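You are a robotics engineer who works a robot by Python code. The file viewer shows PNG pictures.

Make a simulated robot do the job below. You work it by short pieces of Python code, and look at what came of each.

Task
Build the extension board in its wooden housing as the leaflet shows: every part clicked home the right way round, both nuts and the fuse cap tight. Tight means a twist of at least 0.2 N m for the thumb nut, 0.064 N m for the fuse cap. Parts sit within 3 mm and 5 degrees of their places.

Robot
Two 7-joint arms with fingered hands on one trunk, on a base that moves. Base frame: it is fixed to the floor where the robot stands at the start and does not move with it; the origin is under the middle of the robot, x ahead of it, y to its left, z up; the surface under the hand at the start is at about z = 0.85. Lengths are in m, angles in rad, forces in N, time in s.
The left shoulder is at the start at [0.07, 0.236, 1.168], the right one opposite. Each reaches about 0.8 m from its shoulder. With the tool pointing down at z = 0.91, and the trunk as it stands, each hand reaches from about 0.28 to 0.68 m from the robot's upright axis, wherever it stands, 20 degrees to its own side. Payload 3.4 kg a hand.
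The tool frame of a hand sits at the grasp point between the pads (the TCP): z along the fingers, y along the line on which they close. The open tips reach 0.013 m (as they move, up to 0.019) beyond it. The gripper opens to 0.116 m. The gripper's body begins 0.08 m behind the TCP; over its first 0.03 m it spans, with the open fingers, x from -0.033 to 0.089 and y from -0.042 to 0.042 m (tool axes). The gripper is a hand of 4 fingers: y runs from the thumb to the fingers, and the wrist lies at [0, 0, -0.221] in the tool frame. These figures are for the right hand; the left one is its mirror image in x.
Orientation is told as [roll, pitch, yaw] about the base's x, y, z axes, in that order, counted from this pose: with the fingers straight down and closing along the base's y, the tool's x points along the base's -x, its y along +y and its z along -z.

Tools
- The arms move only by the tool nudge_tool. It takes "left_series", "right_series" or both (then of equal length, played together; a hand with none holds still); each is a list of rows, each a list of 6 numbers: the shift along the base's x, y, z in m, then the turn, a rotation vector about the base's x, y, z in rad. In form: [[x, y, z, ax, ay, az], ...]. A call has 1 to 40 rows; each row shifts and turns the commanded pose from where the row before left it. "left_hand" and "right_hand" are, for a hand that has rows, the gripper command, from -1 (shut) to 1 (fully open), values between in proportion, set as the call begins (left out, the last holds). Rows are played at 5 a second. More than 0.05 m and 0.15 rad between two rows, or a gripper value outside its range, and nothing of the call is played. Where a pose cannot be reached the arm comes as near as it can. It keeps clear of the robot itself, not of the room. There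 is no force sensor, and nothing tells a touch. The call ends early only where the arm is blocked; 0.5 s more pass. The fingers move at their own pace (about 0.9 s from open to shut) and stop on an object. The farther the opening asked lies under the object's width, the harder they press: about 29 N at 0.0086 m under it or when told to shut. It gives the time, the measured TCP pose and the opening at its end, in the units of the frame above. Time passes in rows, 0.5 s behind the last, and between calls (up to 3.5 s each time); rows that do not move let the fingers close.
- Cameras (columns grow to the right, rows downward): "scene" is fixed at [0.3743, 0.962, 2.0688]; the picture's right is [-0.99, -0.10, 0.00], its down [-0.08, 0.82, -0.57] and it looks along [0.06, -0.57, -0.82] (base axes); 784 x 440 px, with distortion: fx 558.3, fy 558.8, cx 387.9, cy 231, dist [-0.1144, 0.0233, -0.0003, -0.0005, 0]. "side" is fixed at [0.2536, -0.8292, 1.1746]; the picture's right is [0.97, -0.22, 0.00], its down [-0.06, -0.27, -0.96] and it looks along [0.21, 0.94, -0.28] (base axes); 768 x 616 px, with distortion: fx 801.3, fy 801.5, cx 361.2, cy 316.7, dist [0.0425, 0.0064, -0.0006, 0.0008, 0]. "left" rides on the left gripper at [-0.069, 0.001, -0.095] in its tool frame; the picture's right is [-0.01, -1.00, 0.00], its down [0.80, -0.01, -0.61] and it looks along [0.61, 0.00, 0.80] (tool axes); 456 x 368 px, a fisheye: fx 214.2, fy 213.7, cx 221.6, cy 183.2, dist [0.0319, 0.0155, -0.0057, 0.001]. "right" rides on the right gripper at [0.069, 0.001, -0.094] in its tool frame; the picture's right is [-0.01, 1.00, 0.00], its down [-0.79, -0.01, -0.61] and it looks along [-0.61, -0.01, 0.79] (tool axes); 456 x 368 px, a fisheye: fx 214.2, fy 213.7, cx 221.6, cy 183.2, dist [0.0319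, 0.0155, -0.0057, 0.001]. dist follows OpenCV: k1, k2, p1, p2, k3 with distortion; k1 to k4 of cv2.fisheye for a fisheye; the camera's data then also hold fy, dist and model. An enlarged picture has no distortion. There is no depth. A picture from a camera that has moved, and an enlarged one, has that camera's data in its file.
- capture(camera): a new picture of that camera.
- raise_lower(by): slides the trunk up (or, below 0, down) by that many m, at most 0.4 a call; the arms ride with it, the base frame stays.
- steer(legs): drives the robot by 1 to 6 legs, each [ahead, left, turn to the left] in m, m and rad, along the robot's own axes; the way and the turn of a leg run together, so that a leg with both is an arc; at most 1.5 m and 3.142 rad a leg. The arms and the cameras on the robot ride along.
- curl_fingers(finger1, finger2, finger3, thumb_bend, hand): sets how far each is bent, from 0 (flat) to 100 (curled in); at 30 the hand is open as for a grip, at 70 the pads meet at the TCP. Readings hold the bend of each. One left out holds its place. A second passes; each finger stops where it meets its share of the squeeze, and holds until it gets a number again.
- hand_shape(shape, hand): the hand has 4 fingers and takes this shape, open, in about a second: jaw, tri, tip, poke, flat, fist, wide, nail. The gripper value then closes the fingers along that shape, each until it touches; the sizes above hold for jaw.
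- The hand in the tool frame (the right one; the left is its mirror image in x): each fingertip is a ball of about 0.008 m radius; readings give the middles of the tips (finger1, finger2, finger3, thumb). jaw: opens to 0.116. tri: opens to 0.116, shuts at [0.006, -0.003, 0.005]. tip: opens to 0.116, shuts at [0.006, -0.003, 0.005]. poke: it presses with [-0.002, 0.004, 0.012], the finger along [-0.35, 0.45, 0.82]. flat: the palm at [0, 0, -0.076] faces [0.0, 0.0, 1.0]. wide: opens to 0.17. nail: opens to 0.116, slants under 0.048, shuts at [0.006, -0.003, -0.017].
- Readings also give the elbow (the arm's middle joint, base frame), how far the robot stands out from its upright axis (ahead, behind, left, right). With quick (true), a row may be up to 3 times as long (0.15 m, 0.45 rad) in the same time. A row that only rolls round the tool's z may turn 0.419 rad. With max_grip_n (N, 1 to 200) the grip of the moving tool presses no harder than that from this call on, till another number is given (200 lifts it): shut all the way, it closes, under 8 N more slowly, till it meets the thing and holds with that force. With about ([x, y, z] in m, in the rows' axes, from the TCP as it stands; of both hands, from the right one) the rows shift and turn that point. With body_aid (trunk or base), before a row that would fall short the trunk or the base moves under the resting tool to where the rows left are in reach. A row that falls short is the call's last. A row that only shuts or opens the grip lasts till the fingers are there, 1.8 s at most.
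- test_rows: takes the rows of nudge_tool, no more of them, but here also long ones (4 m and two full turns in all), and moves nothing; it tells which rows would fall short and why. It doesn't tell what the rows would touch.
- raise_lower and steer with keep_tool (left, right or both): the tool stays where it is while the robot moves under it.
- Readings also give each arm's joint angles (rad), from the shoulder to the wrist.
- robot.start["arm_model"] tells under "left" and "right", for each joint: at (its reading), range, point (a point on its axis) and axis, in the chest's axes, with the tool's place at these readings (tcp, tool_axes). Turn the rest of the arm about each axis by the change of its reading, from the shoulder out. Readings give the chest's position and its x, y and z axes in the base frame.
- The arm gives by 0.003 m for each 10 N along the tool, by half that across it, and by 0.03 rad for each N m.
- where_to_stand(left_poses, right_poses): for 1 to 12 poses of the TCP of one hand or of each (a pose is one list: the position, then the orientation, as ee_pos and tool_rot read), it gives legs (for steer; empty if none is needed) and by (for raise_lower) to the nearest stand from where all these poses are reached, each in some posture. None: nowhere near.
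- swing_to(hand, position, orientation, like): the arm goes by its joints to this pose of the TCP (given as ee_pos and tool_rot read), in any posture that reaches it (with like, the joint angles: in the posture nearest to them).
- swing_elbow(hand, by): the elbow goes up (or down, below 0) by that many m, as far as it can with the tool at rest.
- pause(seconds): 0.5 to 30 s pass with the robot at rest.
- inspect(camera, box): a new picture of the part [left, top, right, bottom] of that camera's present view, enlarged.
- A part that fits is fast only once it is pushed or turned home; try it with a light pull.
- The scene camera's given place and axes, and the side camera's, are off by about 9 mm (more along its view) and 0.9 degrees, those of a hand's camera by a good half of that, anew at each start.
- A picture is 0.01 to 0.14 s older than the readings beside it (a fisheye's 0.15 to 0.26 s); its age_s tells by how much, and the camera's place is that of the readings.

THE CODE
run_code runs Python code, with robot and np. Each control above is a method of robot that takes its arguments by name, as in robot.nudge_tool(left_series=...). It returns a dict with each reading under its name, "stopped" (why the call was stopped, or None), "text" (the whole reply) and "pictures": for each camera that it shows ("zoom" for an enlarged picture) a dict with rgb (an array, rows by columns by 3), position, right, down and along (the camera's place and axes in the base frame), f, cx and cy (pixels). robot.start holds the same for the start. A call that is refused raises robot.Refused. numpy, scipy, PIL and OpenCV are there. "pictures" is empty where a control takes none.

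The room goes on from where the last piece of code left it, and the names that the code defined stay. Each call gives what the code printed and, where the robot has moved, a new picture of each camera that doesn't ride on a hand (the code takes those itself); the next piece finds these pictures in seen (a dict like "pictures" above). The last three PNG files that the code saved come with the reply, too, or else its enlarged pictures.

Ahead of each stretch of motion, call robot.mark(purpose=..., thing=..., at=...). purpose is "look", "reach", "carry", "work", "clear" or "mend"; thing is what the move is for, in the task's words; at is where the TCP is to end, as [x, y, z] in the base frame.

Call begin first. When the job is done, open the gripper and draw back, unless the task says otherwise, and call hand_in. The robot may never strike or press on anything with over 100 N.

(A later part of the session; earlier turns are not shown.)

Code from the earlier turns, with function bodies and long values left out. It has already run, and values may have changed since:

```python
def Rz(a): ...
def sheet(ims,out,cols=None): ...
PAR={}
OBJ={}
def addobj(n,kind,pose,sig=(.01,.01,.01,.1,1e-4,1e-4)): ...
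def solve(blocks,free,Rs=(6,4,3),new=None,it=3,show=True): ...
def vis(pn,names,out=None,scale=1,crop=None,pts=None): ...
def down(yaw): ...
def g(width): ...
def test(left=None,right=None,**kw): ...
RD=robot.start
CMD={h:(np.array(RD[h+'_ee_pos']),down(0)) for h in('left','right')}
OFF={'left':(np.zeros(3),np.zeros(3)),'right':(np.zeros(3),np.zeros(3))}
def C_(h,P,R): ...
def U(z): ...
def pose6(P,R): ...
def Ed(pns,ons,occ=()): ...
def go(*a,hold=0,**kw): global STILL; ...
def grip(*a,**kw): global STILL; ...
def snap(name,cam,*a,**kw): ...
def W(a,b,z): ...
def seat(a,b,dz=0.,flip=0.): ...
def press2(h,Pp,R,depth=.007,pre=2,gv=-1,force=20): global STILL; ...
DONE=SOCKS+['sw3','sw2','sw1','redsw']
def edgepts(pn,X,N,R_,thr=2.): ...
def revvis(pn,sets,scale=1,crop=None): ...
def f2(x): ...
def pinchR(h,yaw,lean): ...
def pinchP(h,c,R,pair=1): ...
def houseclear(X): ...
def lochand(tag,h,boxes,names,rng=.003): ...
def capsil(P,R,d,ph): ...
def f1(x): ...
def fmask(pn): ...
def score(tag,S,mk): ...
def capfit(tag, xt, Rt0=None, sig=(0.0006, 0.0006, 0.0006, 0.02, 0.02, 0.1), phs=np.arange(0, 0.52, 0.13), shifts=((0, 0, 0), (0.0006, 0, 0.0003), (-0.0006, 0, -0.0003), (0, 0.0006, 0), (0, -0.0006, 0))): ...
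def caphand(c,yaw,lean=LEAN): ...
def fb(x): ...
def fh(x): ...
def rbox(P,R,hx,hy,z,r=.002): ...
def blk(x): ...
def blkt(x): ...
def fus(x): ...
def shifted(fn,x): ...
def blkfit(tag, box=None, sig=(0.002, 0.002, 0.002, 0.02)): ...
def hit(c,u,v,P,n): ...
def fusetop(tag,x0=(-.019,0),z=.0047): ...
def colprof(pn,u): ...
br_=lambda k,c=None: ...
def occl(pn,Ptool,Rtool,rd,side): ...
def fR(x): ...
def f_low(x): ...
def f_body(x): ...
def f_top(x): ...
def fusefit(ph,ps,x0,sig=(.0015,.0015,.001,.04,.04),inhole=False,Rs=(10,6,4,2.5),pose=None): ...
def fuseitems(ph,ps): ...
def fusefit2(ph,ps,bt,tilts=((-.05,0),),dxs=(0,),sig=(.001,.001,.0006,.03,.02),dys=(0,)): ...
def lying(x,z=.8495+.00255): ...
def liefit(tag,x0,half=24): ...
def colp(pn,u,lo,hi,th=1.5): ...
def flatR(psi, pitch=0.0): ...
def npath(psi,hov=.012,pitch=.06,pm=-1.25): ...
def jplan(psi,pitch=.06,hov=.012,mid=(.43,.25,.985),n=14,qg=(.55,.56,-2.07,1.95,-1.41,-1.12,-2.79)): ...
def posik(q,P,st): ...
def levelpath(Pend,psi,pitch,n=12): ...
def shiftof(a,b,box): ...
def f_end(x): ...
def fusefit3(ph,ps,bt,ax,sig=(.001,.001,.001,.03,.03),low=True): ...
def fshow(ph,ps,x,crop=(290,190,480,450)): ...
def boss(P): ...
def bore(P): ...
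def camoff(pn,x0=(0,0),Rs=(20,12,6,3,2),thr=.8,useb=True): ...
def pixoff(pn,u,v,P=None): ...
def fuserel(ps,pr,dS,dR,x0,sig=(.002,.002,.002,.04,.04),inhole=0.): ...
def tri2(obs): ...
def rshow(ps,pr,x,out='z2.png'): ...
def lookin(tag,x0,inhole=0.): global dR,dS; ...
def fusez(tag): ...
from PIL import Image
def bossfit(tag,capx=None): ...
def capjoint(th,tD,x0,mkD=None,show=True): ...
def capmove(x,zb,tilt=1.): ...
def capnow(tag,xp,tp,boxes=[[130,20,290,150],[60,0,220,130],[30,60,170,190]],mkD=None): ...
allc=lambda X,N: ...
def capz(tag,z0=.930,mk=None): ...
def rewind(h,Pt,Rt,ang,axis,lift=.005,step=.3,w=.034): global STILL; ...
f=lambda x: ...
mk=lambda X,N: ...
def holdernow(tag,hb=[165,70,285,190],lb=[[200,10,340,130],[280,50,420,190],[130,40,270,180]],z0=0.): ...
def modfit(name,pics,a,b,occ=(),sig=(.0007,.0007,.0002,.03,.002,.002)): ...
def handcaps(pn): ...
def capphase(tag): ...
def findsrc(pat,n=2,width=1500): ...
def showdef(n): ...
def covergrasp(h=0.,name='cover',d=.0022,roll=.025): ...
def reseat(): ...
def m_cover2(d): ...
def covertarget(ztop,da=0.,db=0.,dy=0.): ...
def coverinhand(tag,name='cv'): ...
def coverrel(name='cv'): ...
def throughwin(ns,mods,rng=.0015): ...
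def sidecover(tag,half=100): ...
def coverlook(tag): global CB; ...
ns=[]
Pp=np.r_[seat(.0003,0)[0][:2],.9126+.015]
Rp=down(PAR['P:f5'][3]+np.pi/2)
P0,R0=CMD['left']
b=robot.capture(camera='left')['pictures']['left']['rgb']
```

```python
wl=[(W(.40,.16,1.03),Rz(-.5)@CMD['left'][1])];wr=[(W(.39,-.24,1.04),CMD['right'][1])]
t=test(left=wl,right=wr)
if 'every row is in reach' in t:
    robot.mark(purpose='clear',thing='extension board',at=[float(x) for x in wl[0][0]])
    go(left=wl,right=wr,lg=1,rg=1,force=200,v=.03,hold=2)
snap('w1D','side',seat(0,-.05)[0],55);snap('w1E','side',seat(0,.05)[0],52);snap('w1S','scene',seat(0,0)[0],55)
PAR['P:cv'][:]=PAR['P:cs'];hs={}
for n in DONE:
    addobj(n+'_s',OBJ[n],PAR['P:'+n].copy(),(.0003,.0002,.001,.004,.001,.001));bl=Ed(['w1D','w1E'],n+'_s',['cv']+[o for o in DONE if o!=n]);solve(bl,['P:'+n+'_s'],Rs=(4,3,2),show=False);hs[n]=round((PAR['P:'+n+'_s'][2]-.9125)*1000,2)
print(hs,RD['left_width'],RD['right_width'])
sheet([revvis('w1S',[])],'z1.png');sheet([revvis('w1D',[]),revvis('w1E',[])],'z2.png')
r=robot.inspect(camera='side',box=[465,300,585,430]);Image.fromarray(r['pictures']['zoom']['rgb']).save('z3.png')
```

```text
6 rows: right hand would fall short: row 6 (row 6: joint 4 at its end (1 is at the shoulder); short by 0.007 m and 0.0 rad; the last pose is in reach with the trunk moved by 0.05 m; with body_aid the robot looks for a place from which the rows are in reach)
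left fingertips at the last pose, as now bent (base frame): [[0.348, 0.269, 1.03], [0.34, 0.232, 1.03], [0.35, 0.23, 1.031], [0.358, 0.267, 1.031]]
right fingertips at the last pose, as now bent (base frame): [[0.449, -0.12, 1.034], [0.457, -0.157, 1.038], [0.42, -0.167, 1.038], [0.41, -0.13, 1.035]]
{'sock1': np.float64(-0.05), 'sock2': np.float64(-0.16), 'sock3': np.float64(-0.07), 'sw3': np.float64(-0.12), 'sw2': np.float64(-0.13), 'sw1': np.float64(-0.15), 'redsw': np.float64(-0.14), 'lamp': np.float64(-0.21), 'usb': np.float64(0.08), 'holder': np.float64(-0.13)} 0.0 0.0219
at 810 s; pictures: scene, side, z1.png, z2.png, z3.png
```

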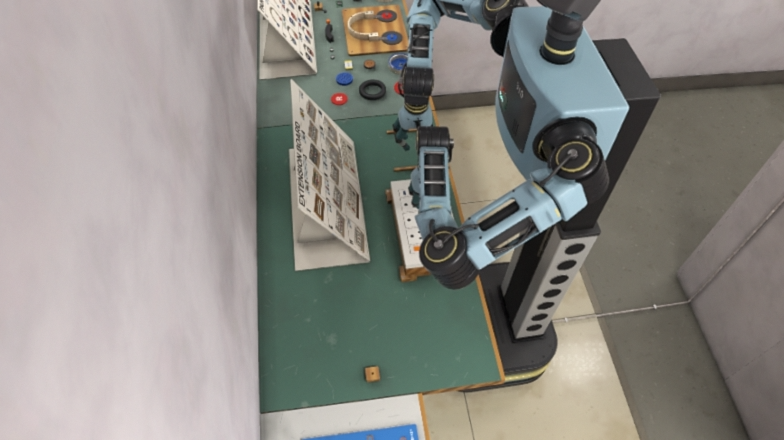

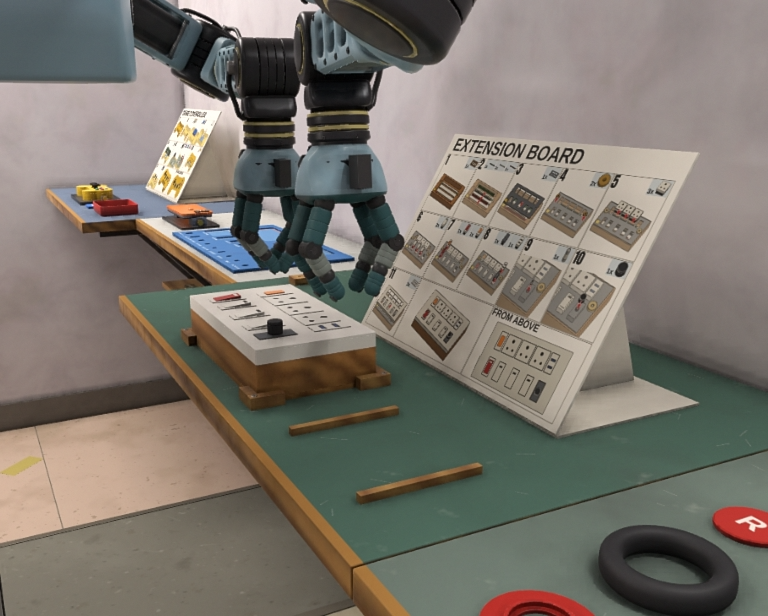

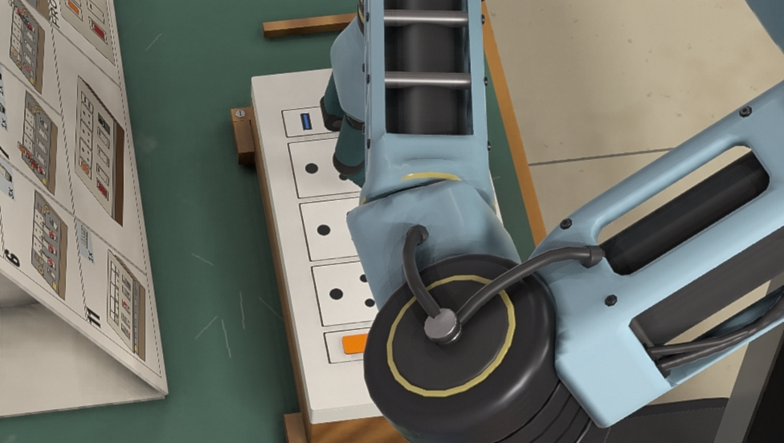

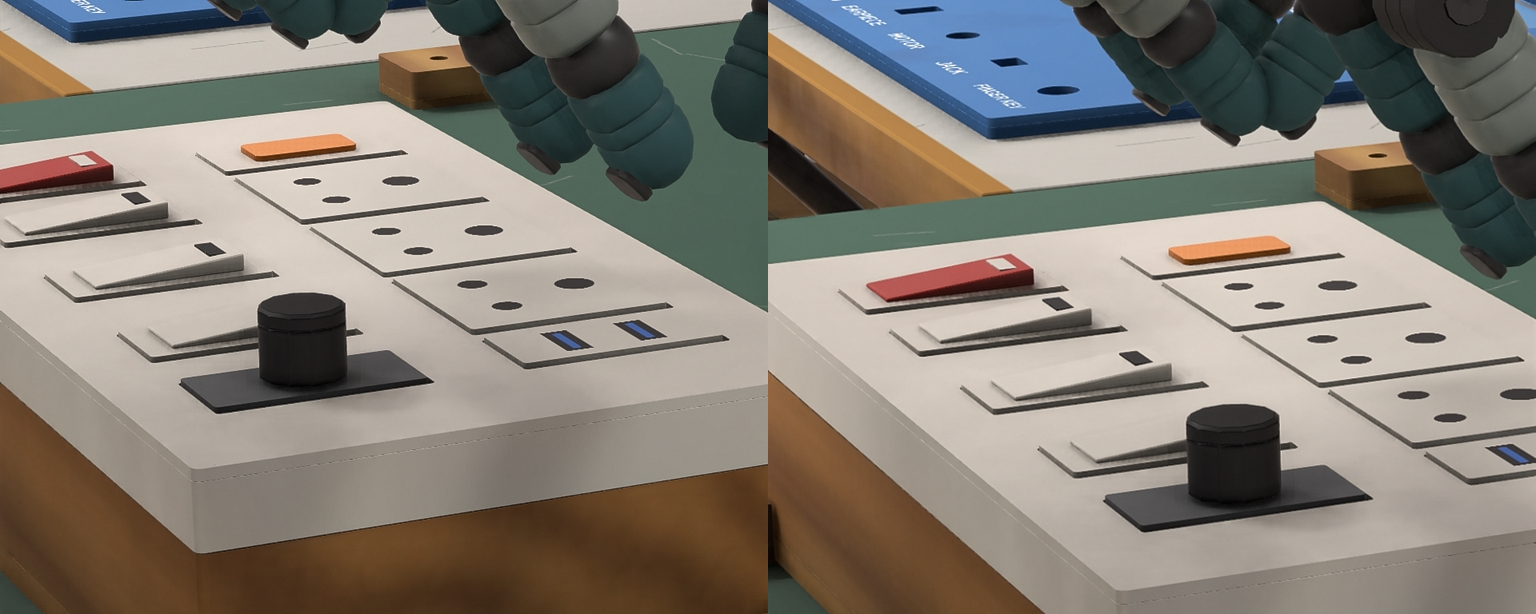

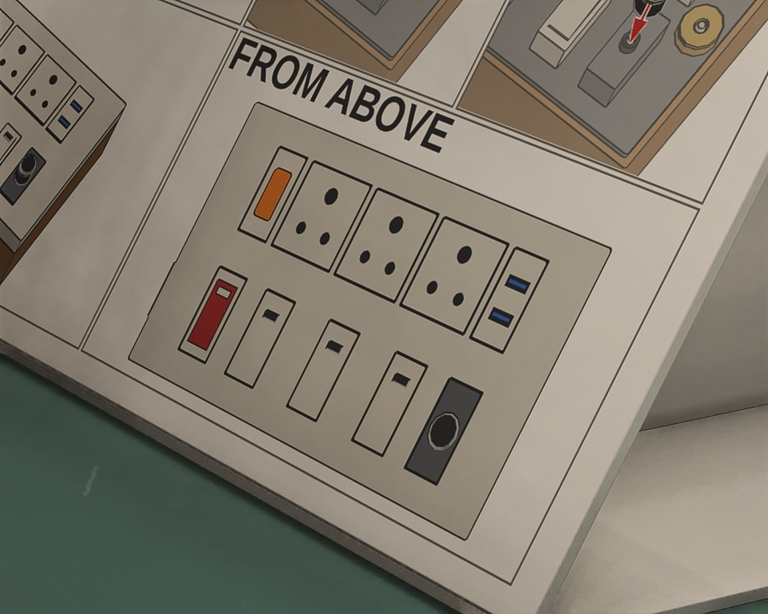

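```python
wl=[(W(.42,.24,1.02),Rz(-.7)@CMD['left'][1])];wr=[(W(.42,-.24,1.0),CMD['right'][1])]
t=test(left=wl,right=wr)
if 'every row is in reach' in t:
    robot.mark(purpose='clear',thing='extension board',at=[float(x) for x in wl[0][0]])
    go(left=wl,right=wr,lg=1,rg=1,force=200,v=.035,hold=1)
    print(RD['left_width'],RD['right_width'])
    snap('w2S','scene',seat(0,0)[0],60);sheet([revvis('w2S',[])],'z1.png')
    sidecover('w2E');sheet([revvis('w2E',[])],'z2.png')
```

```text
8 rows: every row is in reach
left fingertips at the last pose, as now bent (base frame): [[0.353, 0.352, 1.02], [0.338, 0.317, 1.02], [0.346, 0.313, 1.021], [0.362, 0.347, 1.021]]
right fingertips at the last pose, as now bent (base frame): [[0.478, -0.113, 0.995], [0.486, -0.15, 0.998], [0.449, -0.16, 0.998], [0.439, -0.123, 0.995]]
  left t=812.7 [0.3509 0.3325 1.0251] [-0.002 -0.004  1.109] w 0.1157 meas-cmd [-0.7  0.2  5.1] [-9.1 -6.7  7.2]
    q [ 1.31  1.2  -1.66  2.39 -1.88  1.42  0.52] elb [0.1601, 0.5666, 1.3025]
  right t=812.7 [ 0.4634 -0.137   1.0017] [-0.003 -0.096 -1.33 ] w 0.1153 meas-cmd [-1.3 -2.8  1.7] [ 3.2  3.9 -0.3]
    q [ 0.96  1.33 -1.38  2.36  1.13 -1.48  1.06] elb [0.3497, -0.3933, 1.288]
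0.1157 0.1153
w2E/cs n483 0.20
  cs: da 0.50 db -0.19 top 0.9115  tilt about a 0.4 about b -1.0 yaw -1.9
at 813 s; pictures: scene, side, z1.png, z2.png
```

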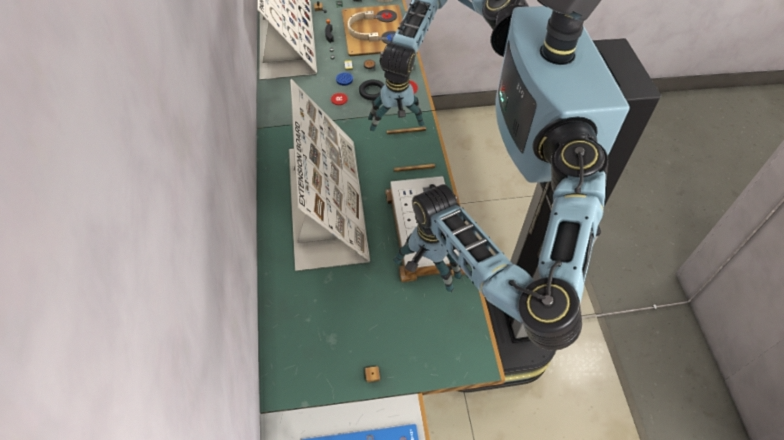

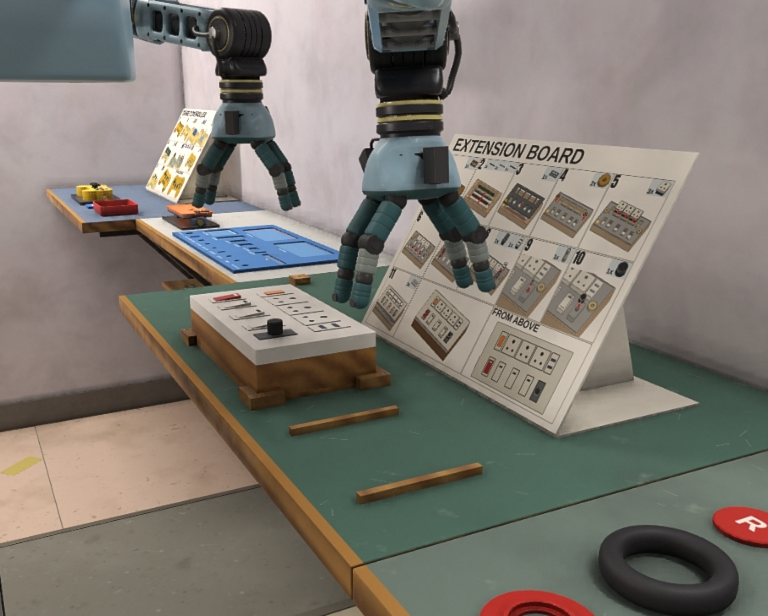

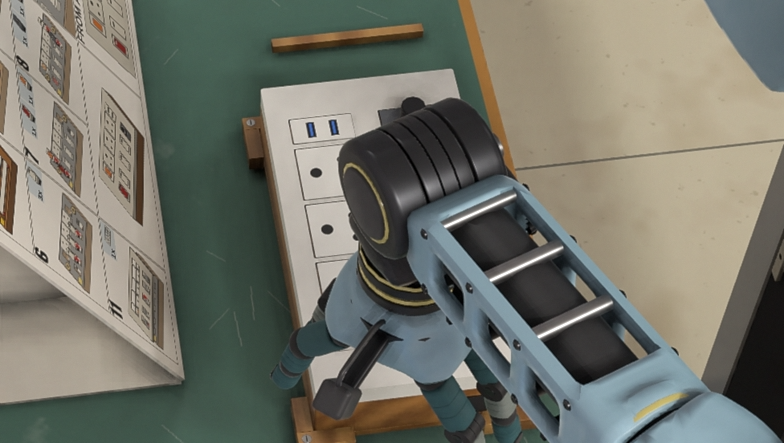

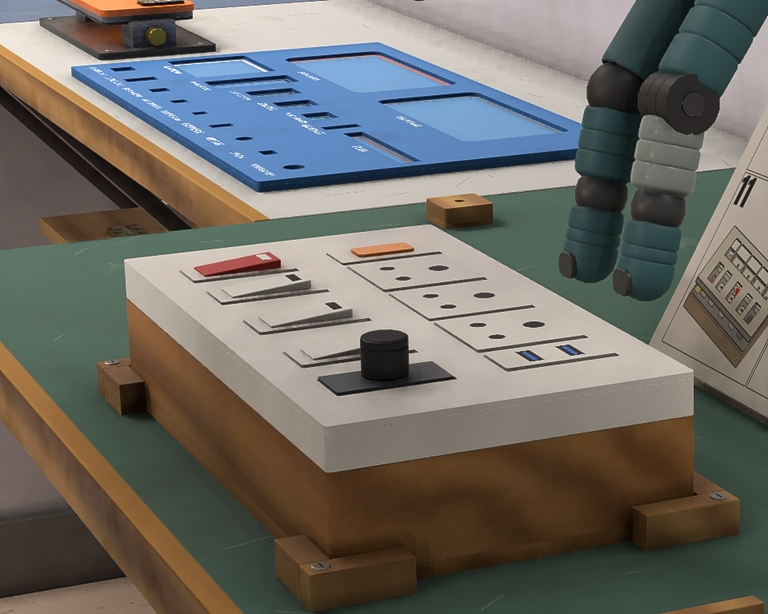

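Request:
hand_in()

```text
Handed in.
```

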